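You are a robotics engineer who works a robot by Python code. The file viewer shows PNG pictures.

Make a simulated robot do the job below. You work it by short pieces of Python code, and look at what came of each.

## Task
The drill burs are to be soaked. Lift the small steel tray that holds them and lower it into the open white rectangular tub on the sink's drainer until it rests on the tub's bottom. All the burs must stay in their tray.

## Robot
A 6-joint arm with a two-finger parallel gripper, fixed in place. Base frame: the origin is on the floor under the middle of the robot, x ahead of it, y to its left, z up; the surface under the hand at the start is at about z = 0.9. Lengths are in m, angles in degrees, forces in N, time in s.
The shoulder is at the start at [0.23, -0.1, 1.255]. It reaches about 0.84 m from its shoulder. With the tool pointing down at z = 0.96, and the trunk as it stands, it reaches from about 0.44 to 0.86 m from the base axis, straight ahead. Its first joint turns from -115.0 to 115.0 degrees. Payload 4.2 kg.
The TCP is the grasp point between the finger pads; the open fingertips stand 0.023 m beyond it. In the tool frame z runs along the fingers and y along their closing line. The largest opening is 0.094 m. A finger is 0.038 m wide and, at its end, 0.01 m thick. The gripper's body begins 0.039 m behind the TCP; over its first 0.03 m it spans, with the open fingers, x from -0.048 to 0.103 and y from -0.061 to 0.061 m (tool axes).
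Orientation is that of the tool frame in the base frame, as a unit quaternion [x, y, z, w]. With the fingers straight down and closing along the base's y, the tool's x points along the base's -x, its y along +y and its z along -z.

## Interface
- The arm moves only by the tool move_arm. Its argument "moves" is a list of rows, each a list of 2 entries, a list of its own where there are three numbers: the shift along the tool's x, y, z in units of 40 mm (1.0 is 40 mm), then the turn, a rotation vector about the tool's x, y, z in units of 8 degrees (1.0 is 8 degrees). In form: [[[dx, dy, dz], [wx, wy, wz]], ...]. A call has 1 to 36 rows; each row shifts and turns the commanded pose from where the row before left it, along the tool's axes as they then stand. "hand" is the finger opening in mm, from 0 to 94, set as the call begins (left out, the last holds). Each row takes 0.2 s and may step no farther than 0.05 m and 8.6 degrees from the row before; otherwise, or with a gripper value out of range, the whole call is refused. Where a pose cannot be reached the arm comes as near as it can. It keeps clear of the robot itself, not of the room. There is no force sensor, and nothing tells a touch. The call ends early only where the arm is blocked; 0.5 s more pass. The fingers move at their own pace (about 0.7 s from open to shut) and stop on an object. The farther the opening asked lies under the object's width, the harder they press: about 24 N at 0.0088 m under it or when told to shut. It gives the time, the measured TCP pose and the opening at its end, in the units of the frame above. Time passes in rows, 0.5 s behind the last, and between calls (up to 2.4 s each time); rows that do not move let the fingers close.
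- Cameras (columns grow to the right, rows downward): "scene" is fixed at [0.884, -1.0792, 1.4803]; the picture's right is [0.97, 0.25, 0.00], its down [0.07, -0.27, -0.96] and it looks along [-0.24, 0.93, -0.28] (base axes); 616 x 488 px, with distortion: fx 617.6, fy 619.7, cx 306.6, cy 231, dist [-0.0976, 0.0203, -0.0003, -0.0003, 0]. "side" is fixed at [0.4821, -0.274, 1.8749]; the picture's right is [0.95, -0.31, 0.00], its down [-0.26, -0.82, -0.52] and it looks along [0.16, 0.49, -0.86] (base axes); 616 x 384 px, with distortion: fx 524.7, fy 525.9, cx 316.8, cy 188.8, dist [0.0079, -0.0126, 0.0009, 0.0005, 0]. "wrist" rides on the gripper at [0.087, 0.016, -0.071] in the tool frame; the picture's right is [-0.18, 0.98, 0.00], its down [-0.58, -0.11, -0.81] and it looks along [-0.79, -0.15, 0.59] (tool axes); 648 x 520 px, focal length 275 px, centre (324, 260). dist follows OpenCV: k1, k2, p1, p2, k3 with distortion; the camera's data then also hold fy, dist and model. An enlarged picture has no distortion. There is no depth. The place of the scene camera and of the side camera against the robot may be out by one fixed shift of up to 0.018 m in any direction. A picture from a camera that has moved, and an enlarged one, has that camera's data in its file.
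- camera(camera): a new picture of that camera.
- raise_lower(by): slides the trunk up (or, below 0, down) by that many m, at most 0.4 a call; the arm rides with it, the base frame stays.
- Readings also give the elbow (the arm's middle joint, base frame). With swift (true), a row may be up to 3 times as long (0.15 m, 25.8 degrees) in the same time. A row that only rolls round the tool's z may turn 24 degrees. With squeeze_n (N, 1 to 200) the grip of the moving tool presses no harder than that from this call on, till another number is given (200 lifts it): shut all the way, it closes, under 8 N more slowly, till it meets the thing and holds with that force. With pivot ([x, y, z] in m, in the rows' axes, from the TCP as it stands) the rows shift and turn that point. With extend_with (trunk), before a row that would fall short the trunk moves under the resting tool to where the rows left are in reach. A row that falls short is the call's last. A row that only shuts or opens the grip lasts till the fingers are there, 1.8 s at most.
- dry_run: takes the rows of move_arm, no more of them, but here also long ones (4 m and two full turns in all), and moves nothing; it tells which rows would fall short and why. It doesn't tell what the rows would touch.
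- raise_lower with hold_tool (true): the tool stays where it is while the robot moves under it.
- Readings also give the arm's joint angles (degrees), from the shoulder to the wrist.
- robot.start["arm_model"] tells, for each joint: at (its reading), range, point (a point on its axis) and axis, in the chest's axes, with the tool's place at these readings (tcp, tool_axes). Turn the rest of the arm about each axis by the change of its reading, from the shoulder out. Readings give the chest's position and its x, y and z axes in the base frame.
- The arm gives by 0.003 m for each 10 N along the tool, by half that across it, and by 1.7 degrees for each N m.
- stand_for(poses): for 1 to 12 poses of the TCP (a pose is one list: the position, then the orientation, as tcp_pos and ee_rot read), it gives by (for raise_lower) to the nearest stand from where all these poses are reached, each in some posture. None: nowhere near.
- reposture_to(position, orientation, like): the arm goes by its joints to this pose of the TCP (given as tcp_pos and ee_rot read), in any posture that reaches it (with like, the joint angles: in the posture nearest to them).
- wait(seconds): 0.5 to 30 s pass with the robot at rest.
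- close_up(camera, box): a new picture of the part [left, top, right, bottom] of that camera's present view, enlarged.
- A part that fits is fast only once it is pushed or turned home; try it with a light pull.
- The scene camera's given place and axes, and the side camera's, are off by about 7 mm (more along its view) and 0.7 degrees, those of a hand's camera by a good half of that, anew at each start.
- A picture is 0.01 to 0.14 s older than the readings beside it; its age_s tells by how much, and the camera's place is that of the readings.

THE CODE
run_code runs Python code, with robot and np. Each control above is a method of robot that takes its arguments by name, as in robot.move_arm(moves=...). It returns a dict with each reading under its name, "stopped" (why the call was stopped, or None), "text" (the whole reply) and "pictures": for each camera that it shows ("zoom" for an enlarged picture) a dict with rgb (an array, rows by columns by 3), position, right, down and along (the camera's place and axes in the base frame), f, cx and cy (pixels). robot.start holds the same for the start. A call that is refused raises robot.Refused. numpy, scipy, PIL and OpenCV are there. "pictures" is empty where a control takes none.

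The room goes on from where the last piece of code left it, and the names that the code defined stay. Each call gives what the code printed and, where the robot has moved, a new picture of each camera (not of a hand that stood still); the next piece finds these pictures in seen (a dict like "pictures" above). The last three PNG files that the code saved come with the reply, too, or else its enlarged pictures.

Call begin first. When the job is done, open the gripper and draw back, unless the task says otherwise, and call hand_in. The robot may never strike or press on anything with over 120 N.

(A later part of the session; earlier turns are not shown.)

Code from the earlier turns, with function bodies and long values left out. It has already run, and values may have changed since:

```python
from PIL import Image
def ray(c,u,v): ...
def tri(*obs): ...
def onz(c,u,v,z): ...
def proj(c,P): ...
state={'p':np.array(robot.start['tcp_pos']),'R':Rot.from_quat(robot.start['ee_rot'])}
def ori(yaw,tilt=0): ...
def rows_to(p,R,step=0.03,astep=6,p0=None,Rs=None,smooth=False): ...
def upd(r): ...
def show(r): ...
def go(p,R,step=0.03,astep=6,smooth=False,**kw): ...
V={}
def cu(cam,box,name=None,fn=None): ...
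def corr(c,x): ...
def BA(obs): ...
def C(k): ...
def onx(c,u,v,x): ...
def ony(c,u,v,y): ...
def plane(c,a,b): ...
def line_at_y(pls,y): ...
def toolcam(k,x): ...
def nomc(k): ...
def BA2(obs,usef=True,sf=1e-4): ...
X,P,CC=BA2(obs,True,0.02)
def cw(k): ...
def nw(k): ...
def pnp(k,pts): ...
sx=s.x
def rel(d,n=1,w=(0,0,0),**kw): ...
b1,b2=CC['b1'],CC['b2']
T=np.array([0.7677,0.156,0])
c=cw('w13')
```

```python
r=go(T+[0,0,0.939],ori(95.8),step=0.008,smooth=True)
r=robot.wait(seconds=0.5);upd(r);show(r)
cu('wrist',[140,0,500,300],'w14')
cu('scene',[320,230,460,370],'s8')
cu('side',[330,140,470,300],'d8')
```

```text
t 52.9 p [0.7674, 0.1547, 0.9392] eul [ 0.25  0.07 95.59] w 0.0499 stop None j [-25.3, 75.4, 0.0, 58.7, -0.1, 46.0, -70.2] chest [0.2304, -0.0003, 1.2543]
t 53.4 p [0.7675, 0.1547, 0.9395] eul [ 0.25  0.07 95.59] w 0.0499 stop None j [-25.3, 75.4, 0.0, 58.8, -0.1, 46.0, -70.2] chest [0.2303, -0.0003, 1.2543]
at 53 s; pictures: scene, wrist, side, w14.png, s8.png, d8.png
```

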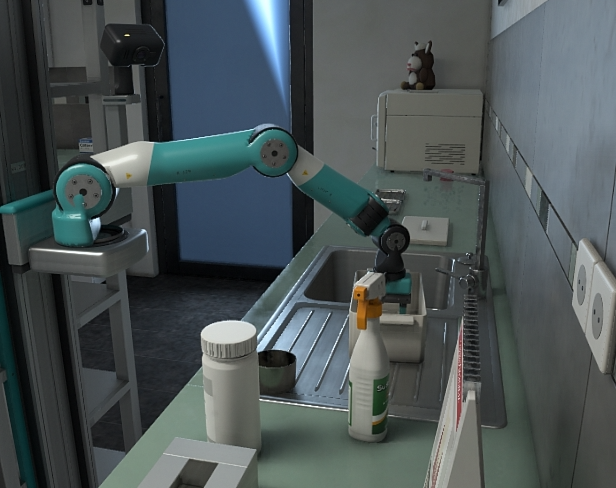

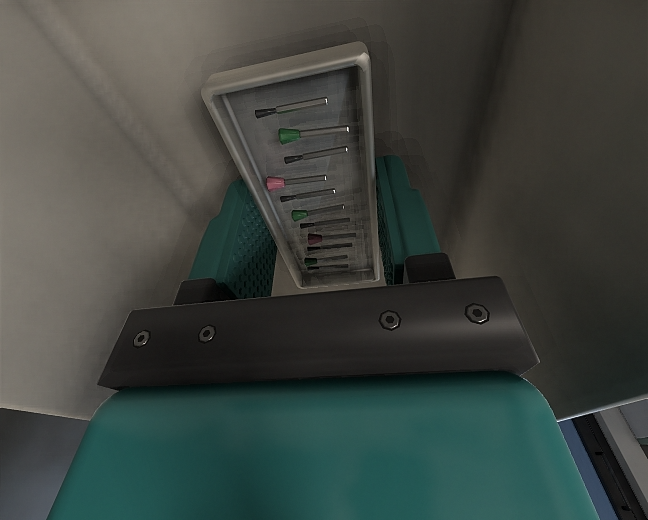

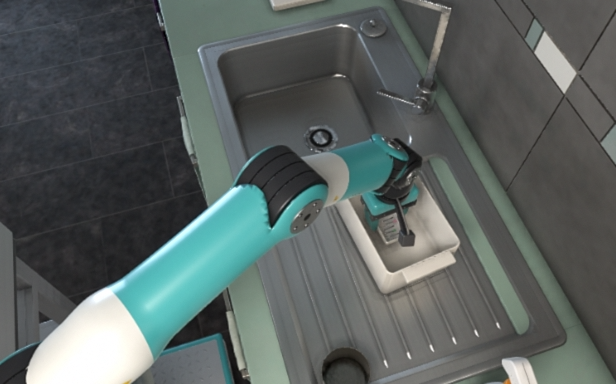

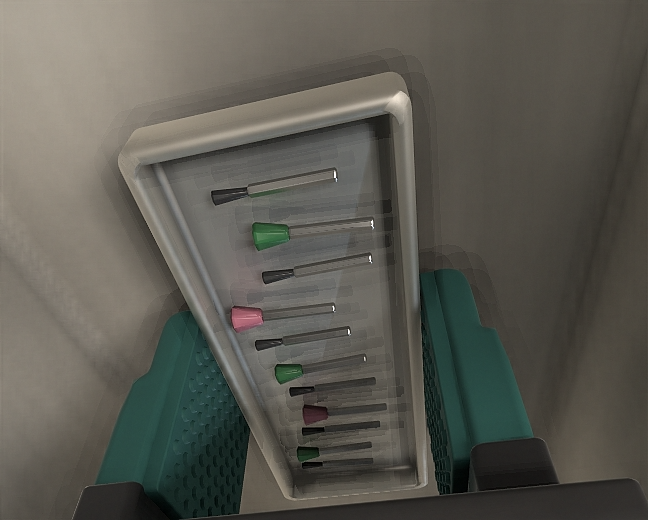

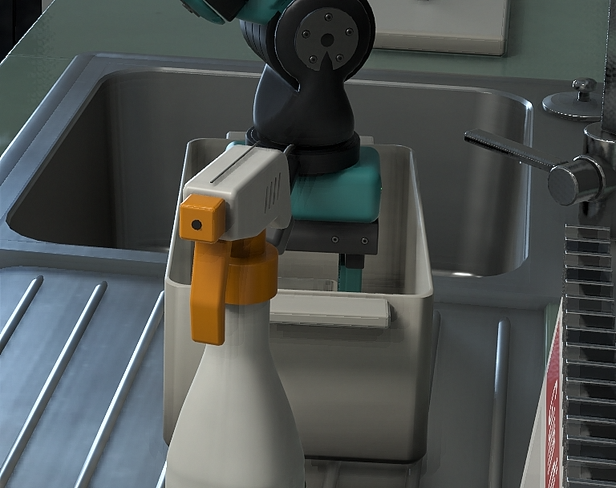

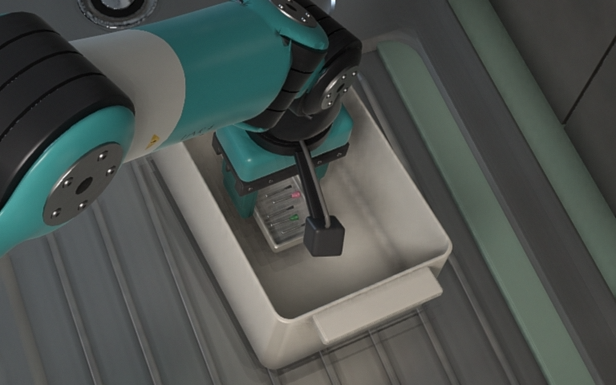

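```python
import cv2
def grab(cam,box): return robot.close_up(camera=cam,box=box)['pictures']['zoom']
def gray(z): return cv2.cvtColor(z['rgb'],cv2.COLOR_RGB2GRAY).astype(np.float32)
def match(a,b,box,m=60):
    l,t,r_,bt=box;T_=a[t:bt,l:r_];l0=max(0,l-m);t0=max(0,t-m)
    s=cv2.matchTemplate(b[t0:bt+m,l0:r_+m],T_,cv2.TM_CCOEFF_NORMED);_,mv,_,(x,y)=cv2.minMaxLoc(s)
    f=lambda p,q,w:(p-w)/(2*(p-2*q+w))
    return np.array([x+l0-l+f(s[y,x-1],s[y,x],s[y,x+1]),y+t0-t+f(s[y-1,x],s[y,x],s[y+1,x]),mv])
SB=[320,230,460,370];WB=[140,0,500,300]
s0=gray(V['s8']);w0=gray(V['w14'])
pxmm=(proj(corr(V['s8'],sx),[0.77,0.14,0.98])-proj(corr(V['s8'],sx),[0.77,0.14,0.981]))[1];print('px/mm',pxmm)
cmd=0;last=0
def probe(d):
    global cmd,last
    r=robot.move_arm(moves=[[[0,0,d/0.04],[0,0,0]],[[0,0,0],[0,0,0]]]);upd(r);cmd+=d*1000
    s=grab('scene',SB);w=grab('wrist',WB)
    a=match(s0,gray(s),(300,175,385,255));tb=match(s0,gray(s),(370,285,440,335),10)
    b1_=match(w0,gray(w),(200,160,385,290),20);b2_=match(w0,gray(w),(270,360,400,470),20)
    dz=a[1]/pxmm;step=dz-last;last=dz
    print('cmd %.1f seen %.2f step %.2f z %.4f'%(cmd,dz,step,r['tcp_pos'][2]),'tray',b1_[:2].round(2),b2_[:2].round(2),'tub',tb[:2].round(2),r['stopped'],r['joint angles'])
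    Image.fromarray(w['rgb']).save('pw.png');Image.fromarray(s['rgb']).save('ps.png')
    return step,max(np.abs(b1_[:2]).max(),np.abs(b2_[:2]).max())
for i in range(7):
    st,sh=probe(0.002)
    if (st<1.0 and i>0) or sh>0.7: break
```

```text
px/mm 1.509013686615674
cmd 2.0 seen 1.47 step 1.47 z 0.9391 tray [0.01 0.  ] [-0.  0.] tub [-0.   -0.04] None [-25.3, 75.6, 0.0, 58.6, -0.1, 46.0, -70.2]
cmd 4.0 seen 3.83 step 2.36 z 0.9367 tray [0.01 0.  ] [0. 0.] tub [-0.01 -0.  ] None [-25.3, 76.0, 0.0, 58.3, -0.1, 45.9, -70.2]
cmd 6.0 seen 5.23 step 1.40 z 0.9357 tray [0.   0.01] [0.01 0.  ] tub [-0.01 -0.  ] None [-25.3, 76.2, 0.0, 58.1, -0.1, 45.9, -70.3]
cmd 8.0 seen 7.83 step 2.60 z 0.9331 tray [-0.    0.01] [0. 0.] tub [-0.01 -0.01] None [-25.3, 76.4, 0.0, 58.2, -0.1, 45.6, -70.2]
cmd 10.0 seen 9.98 step 2.15 z 0.9313 tray [0.01 0.01] [0.01 0.  ] tub [-0.01 -0.  ] None [-25.4, 77.0, 0.0, 57.4, -0.1, 45.8, -70.2]
cmd 12.0 seen 12.55 step 2.57 z 0.9285 tray [0.   0.01] [ 0.01 -0.  ] tub [-0.02 -0.  ] None [-25.4, 77.3, 0.0, 57.2, -0.1, 45.7, -70.2]
cmd 14.0 seen 14.20 step 1.65 z 0.9265 tray [0.08 0.08] [-0.01 -0.03] tub [-0.02 -0.  ] None [-25.4, 77.6, 0.0, 56.9, 0.1, 45.7, -70.2]
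at 57 s; pictures: scene, wrist, side, pw.png, ps.png
```

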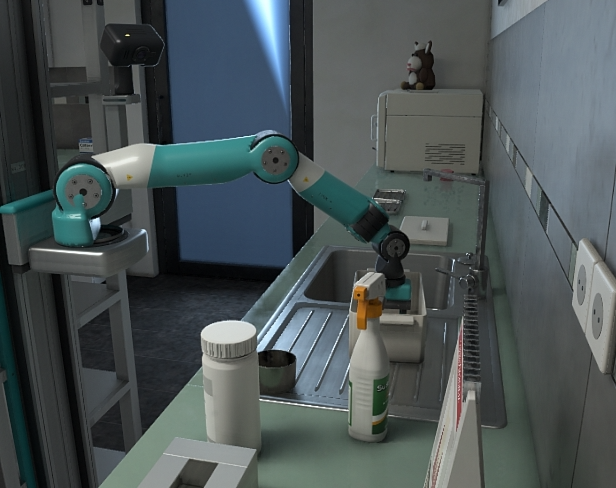

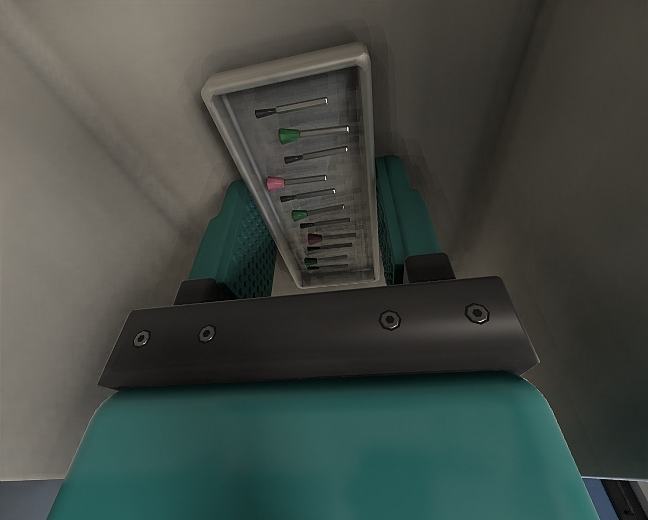

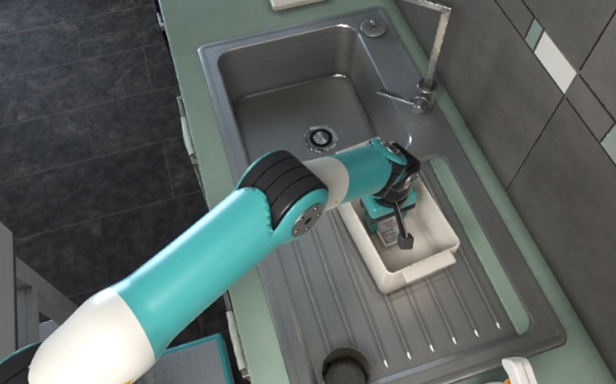

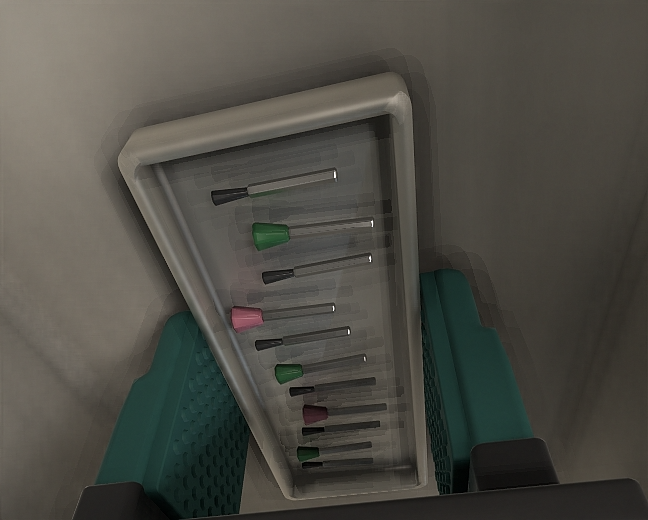

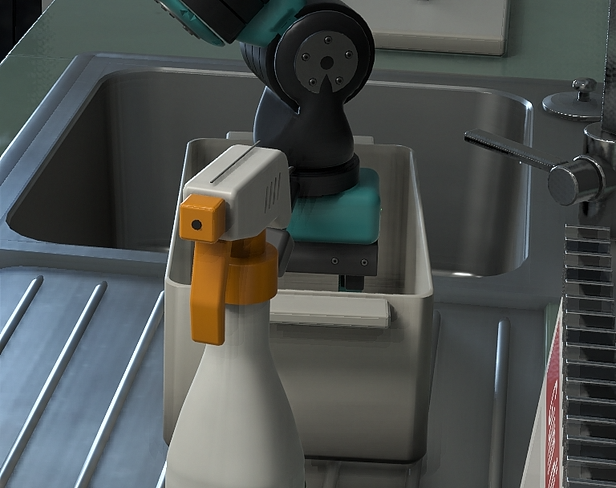

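```python
for i in range(2):
    st,sh=probe(0.001)
    if sh>0.7: break
```

```text
cmd 15.0 seen 14.18 step -0.01 z 0.9265 tray [0.07 0.08] [-0.01 -0.03] tub [-0.02 -0.  ] None [-25.5, 77.6, 0.0, 56.9, 0.1, 45.7, -70.3]
cmd 16.0 seen 13.90 step -0.28 z 0.9271 tray [0.07 0.09] [-0.01 -0.03] tub [-0.01 -0.  ] None [-25.5, 77.7, 0.0, 56.7, 0.2, 45.8, -70.2]
at 58 s; pictures: scene, wrist, side, pw.png, ps.png
```

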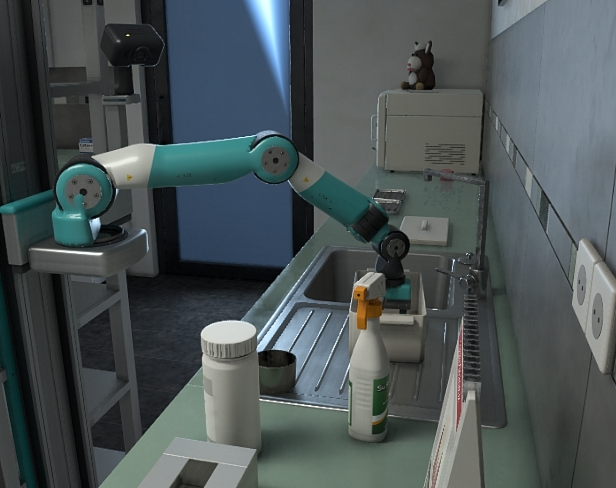

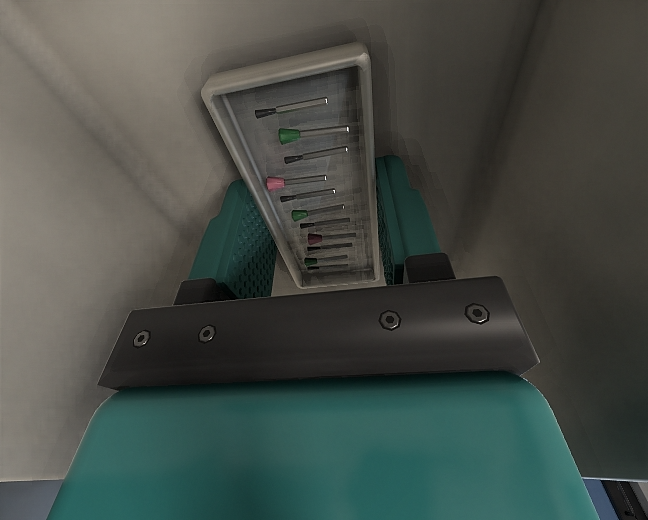

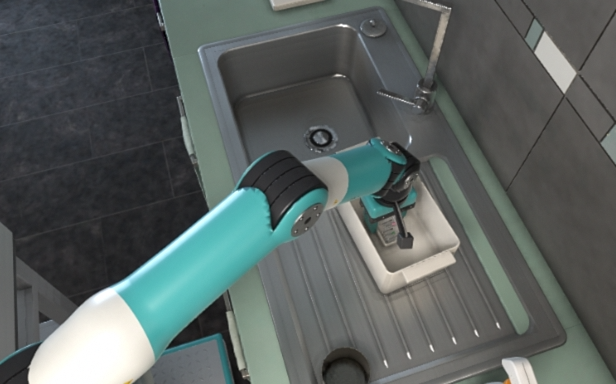

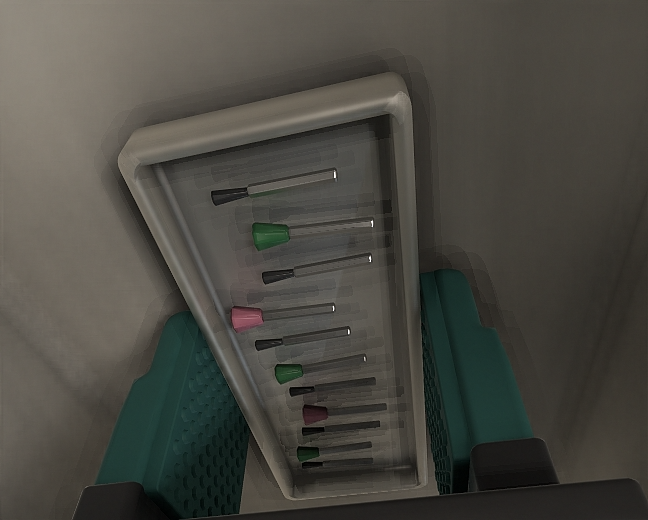

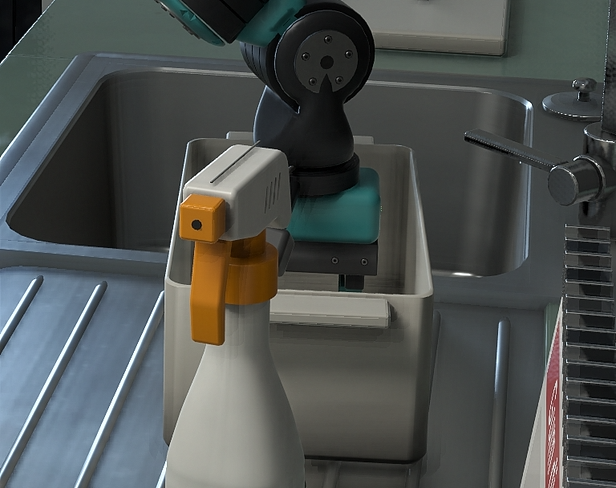

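```python
rel([0,0,-0.0015],1)
rel([0,0,0],5,hand=0,squeeze_n=5)
rel([0,0,0],6,hand=64)
cu('wrist',WB,'w15')
```

```text
t 58.3 p [0.7679, 0.1569, 0.9258] eul [ 0.17  0.15 95.68] w 0.0499 stop None j [-25.4, 77.6, 0.0, 56.9, 0.1, 45.7, -70.3] chest [0.2302, -0.0004, 1.2543]
t 59.4 p [0.768, 0.1568, 0.9257] eul [ 0.17  0.15 95.68] w 0.0497 stop None j [-25.4, 77.6, 0.0, 56.8, 0.1, 45.7, -70.3] chest [0.2303, -0.0003, 1.2543]
t 61.0 p [0.768, 0.1568, 0.9256] eul [ 0.17  0.15 95.68] w 0.064 stop None j [-25.4, 77.6, 0.0, 56.8, 0.1, 45.7, -70.3] chest [0.2303, -0.0003, 1.2543]
at 61 s; pictures: scene, wrist, side, w15.png
```

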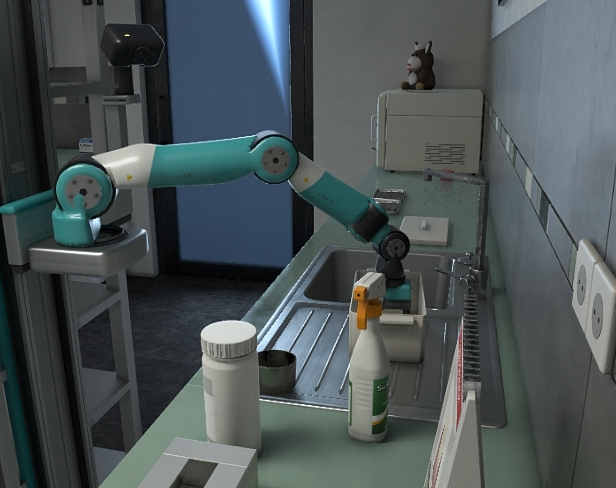

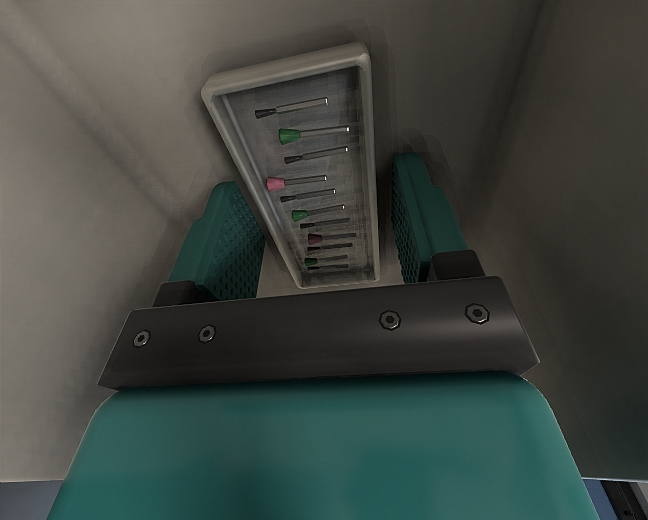

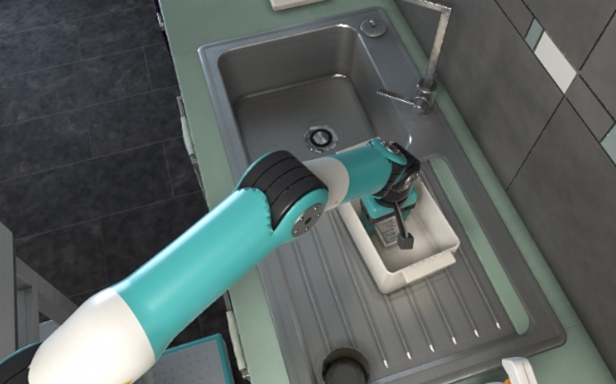

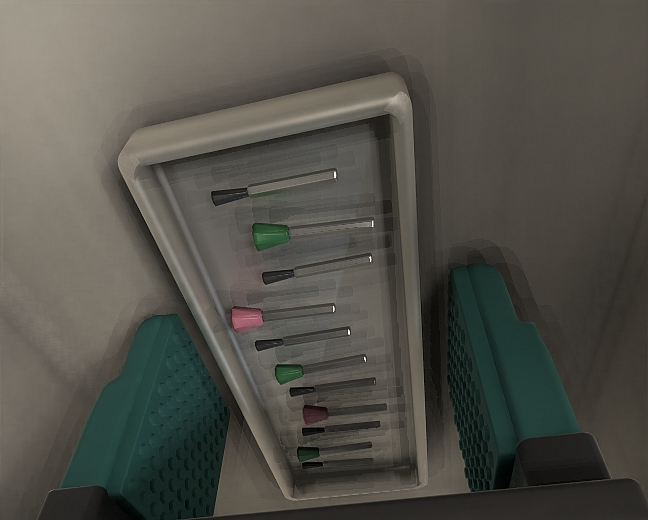

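```python
r=go([0.768,0.156,1.12],ori(95.8),step=0.015,smooth=True)
if not r['stopped']:
    r=go([0.76,0.09,1.2],ori(95.8),step=0.03,hand=94,squeeze_n=200)
    V['w16']=robot.camera(camera='wrist')['pictures']['wrist']
    c=proj(V['w16'],[0.768,0.156,0.91])
    cu('wrist',[c[0]-100,max(0,c[1]-80),c[0]+100,max(0,c[1]-80)+160],'fin1')
    r=go([0.52,-0.2,1.3],ori(30),step=0.03)
    cu('side',[270,120,480,310],'fin2')
    cu('side',[350,180,440,270],'fin3')
```

```text
t 65.7 p [0.7687, 0.1535, 1.1207] eul [-0.56  0.11 95.68] w 0.064 stop None j [-25.3, 55.3, 0.0, 65.2, 0.3, 59.1, -70.6] chest [0.2303, -0.0003, 1.2543]
t 66.9 p [0.7592, 0.0917, 1.2008] eul [ 0.46 -0.51 95.67] w 0.0939 stop None j [-19.5, 43.9, 0.0, 72.4, -1.3, 64.1, -75.0] chest [0.2303, -0.0002, 1.2543]
t 70.2 p [0.5235, -0.2, 1.3] eul [-0.22  0.06 30.02] w 0.0939 stop None j [18.7, -2.0, 0.0, 123.1, 0.3, 58.7, -49.1] chest [0.2303, -0.0003, 1.2543]
at 70 s; pictures: scene, wrist, side, fin1.png, fin2.png, fin3.png
```

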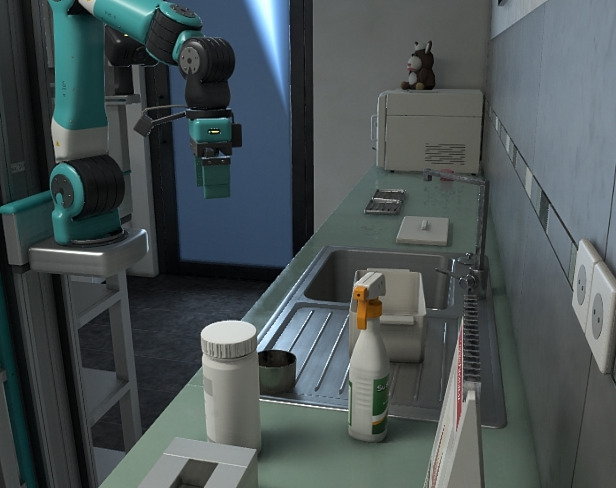

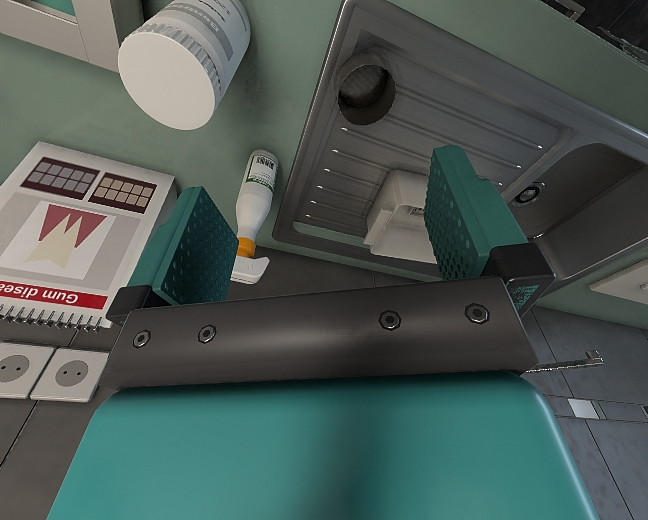

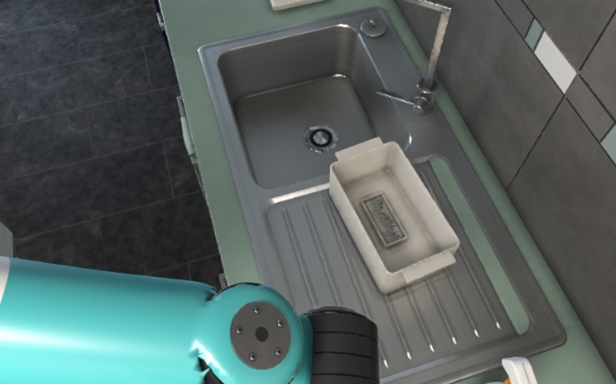

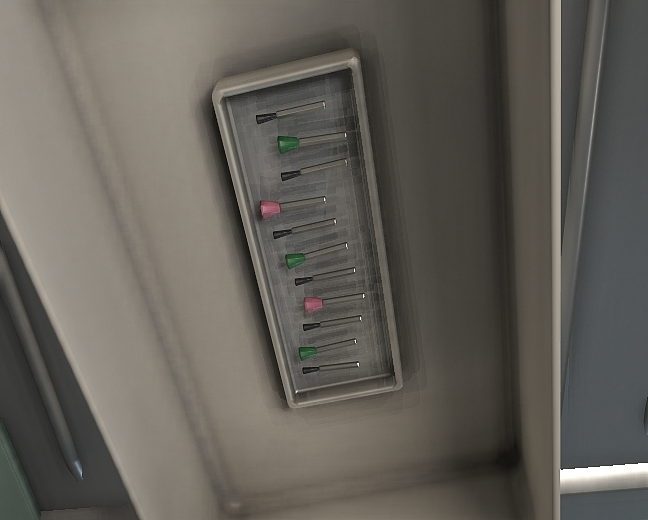

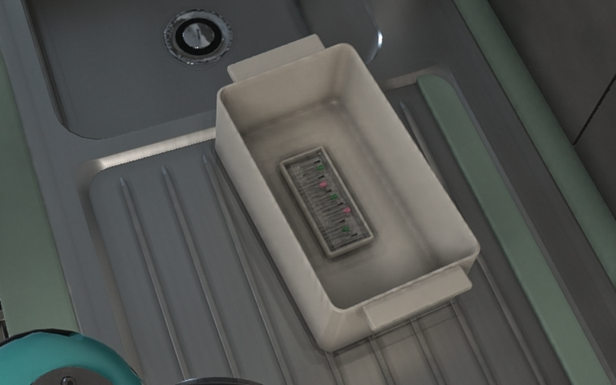

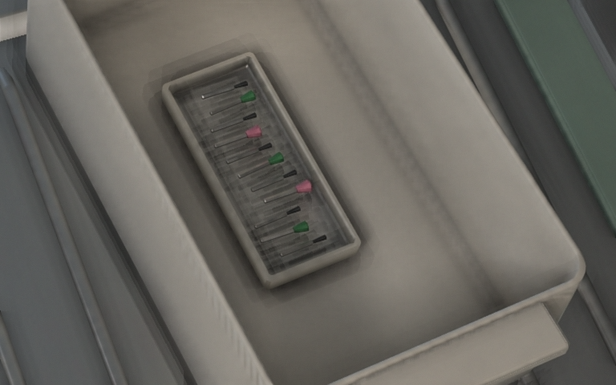

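Request:
hand_in()

```text
Handed in.
```

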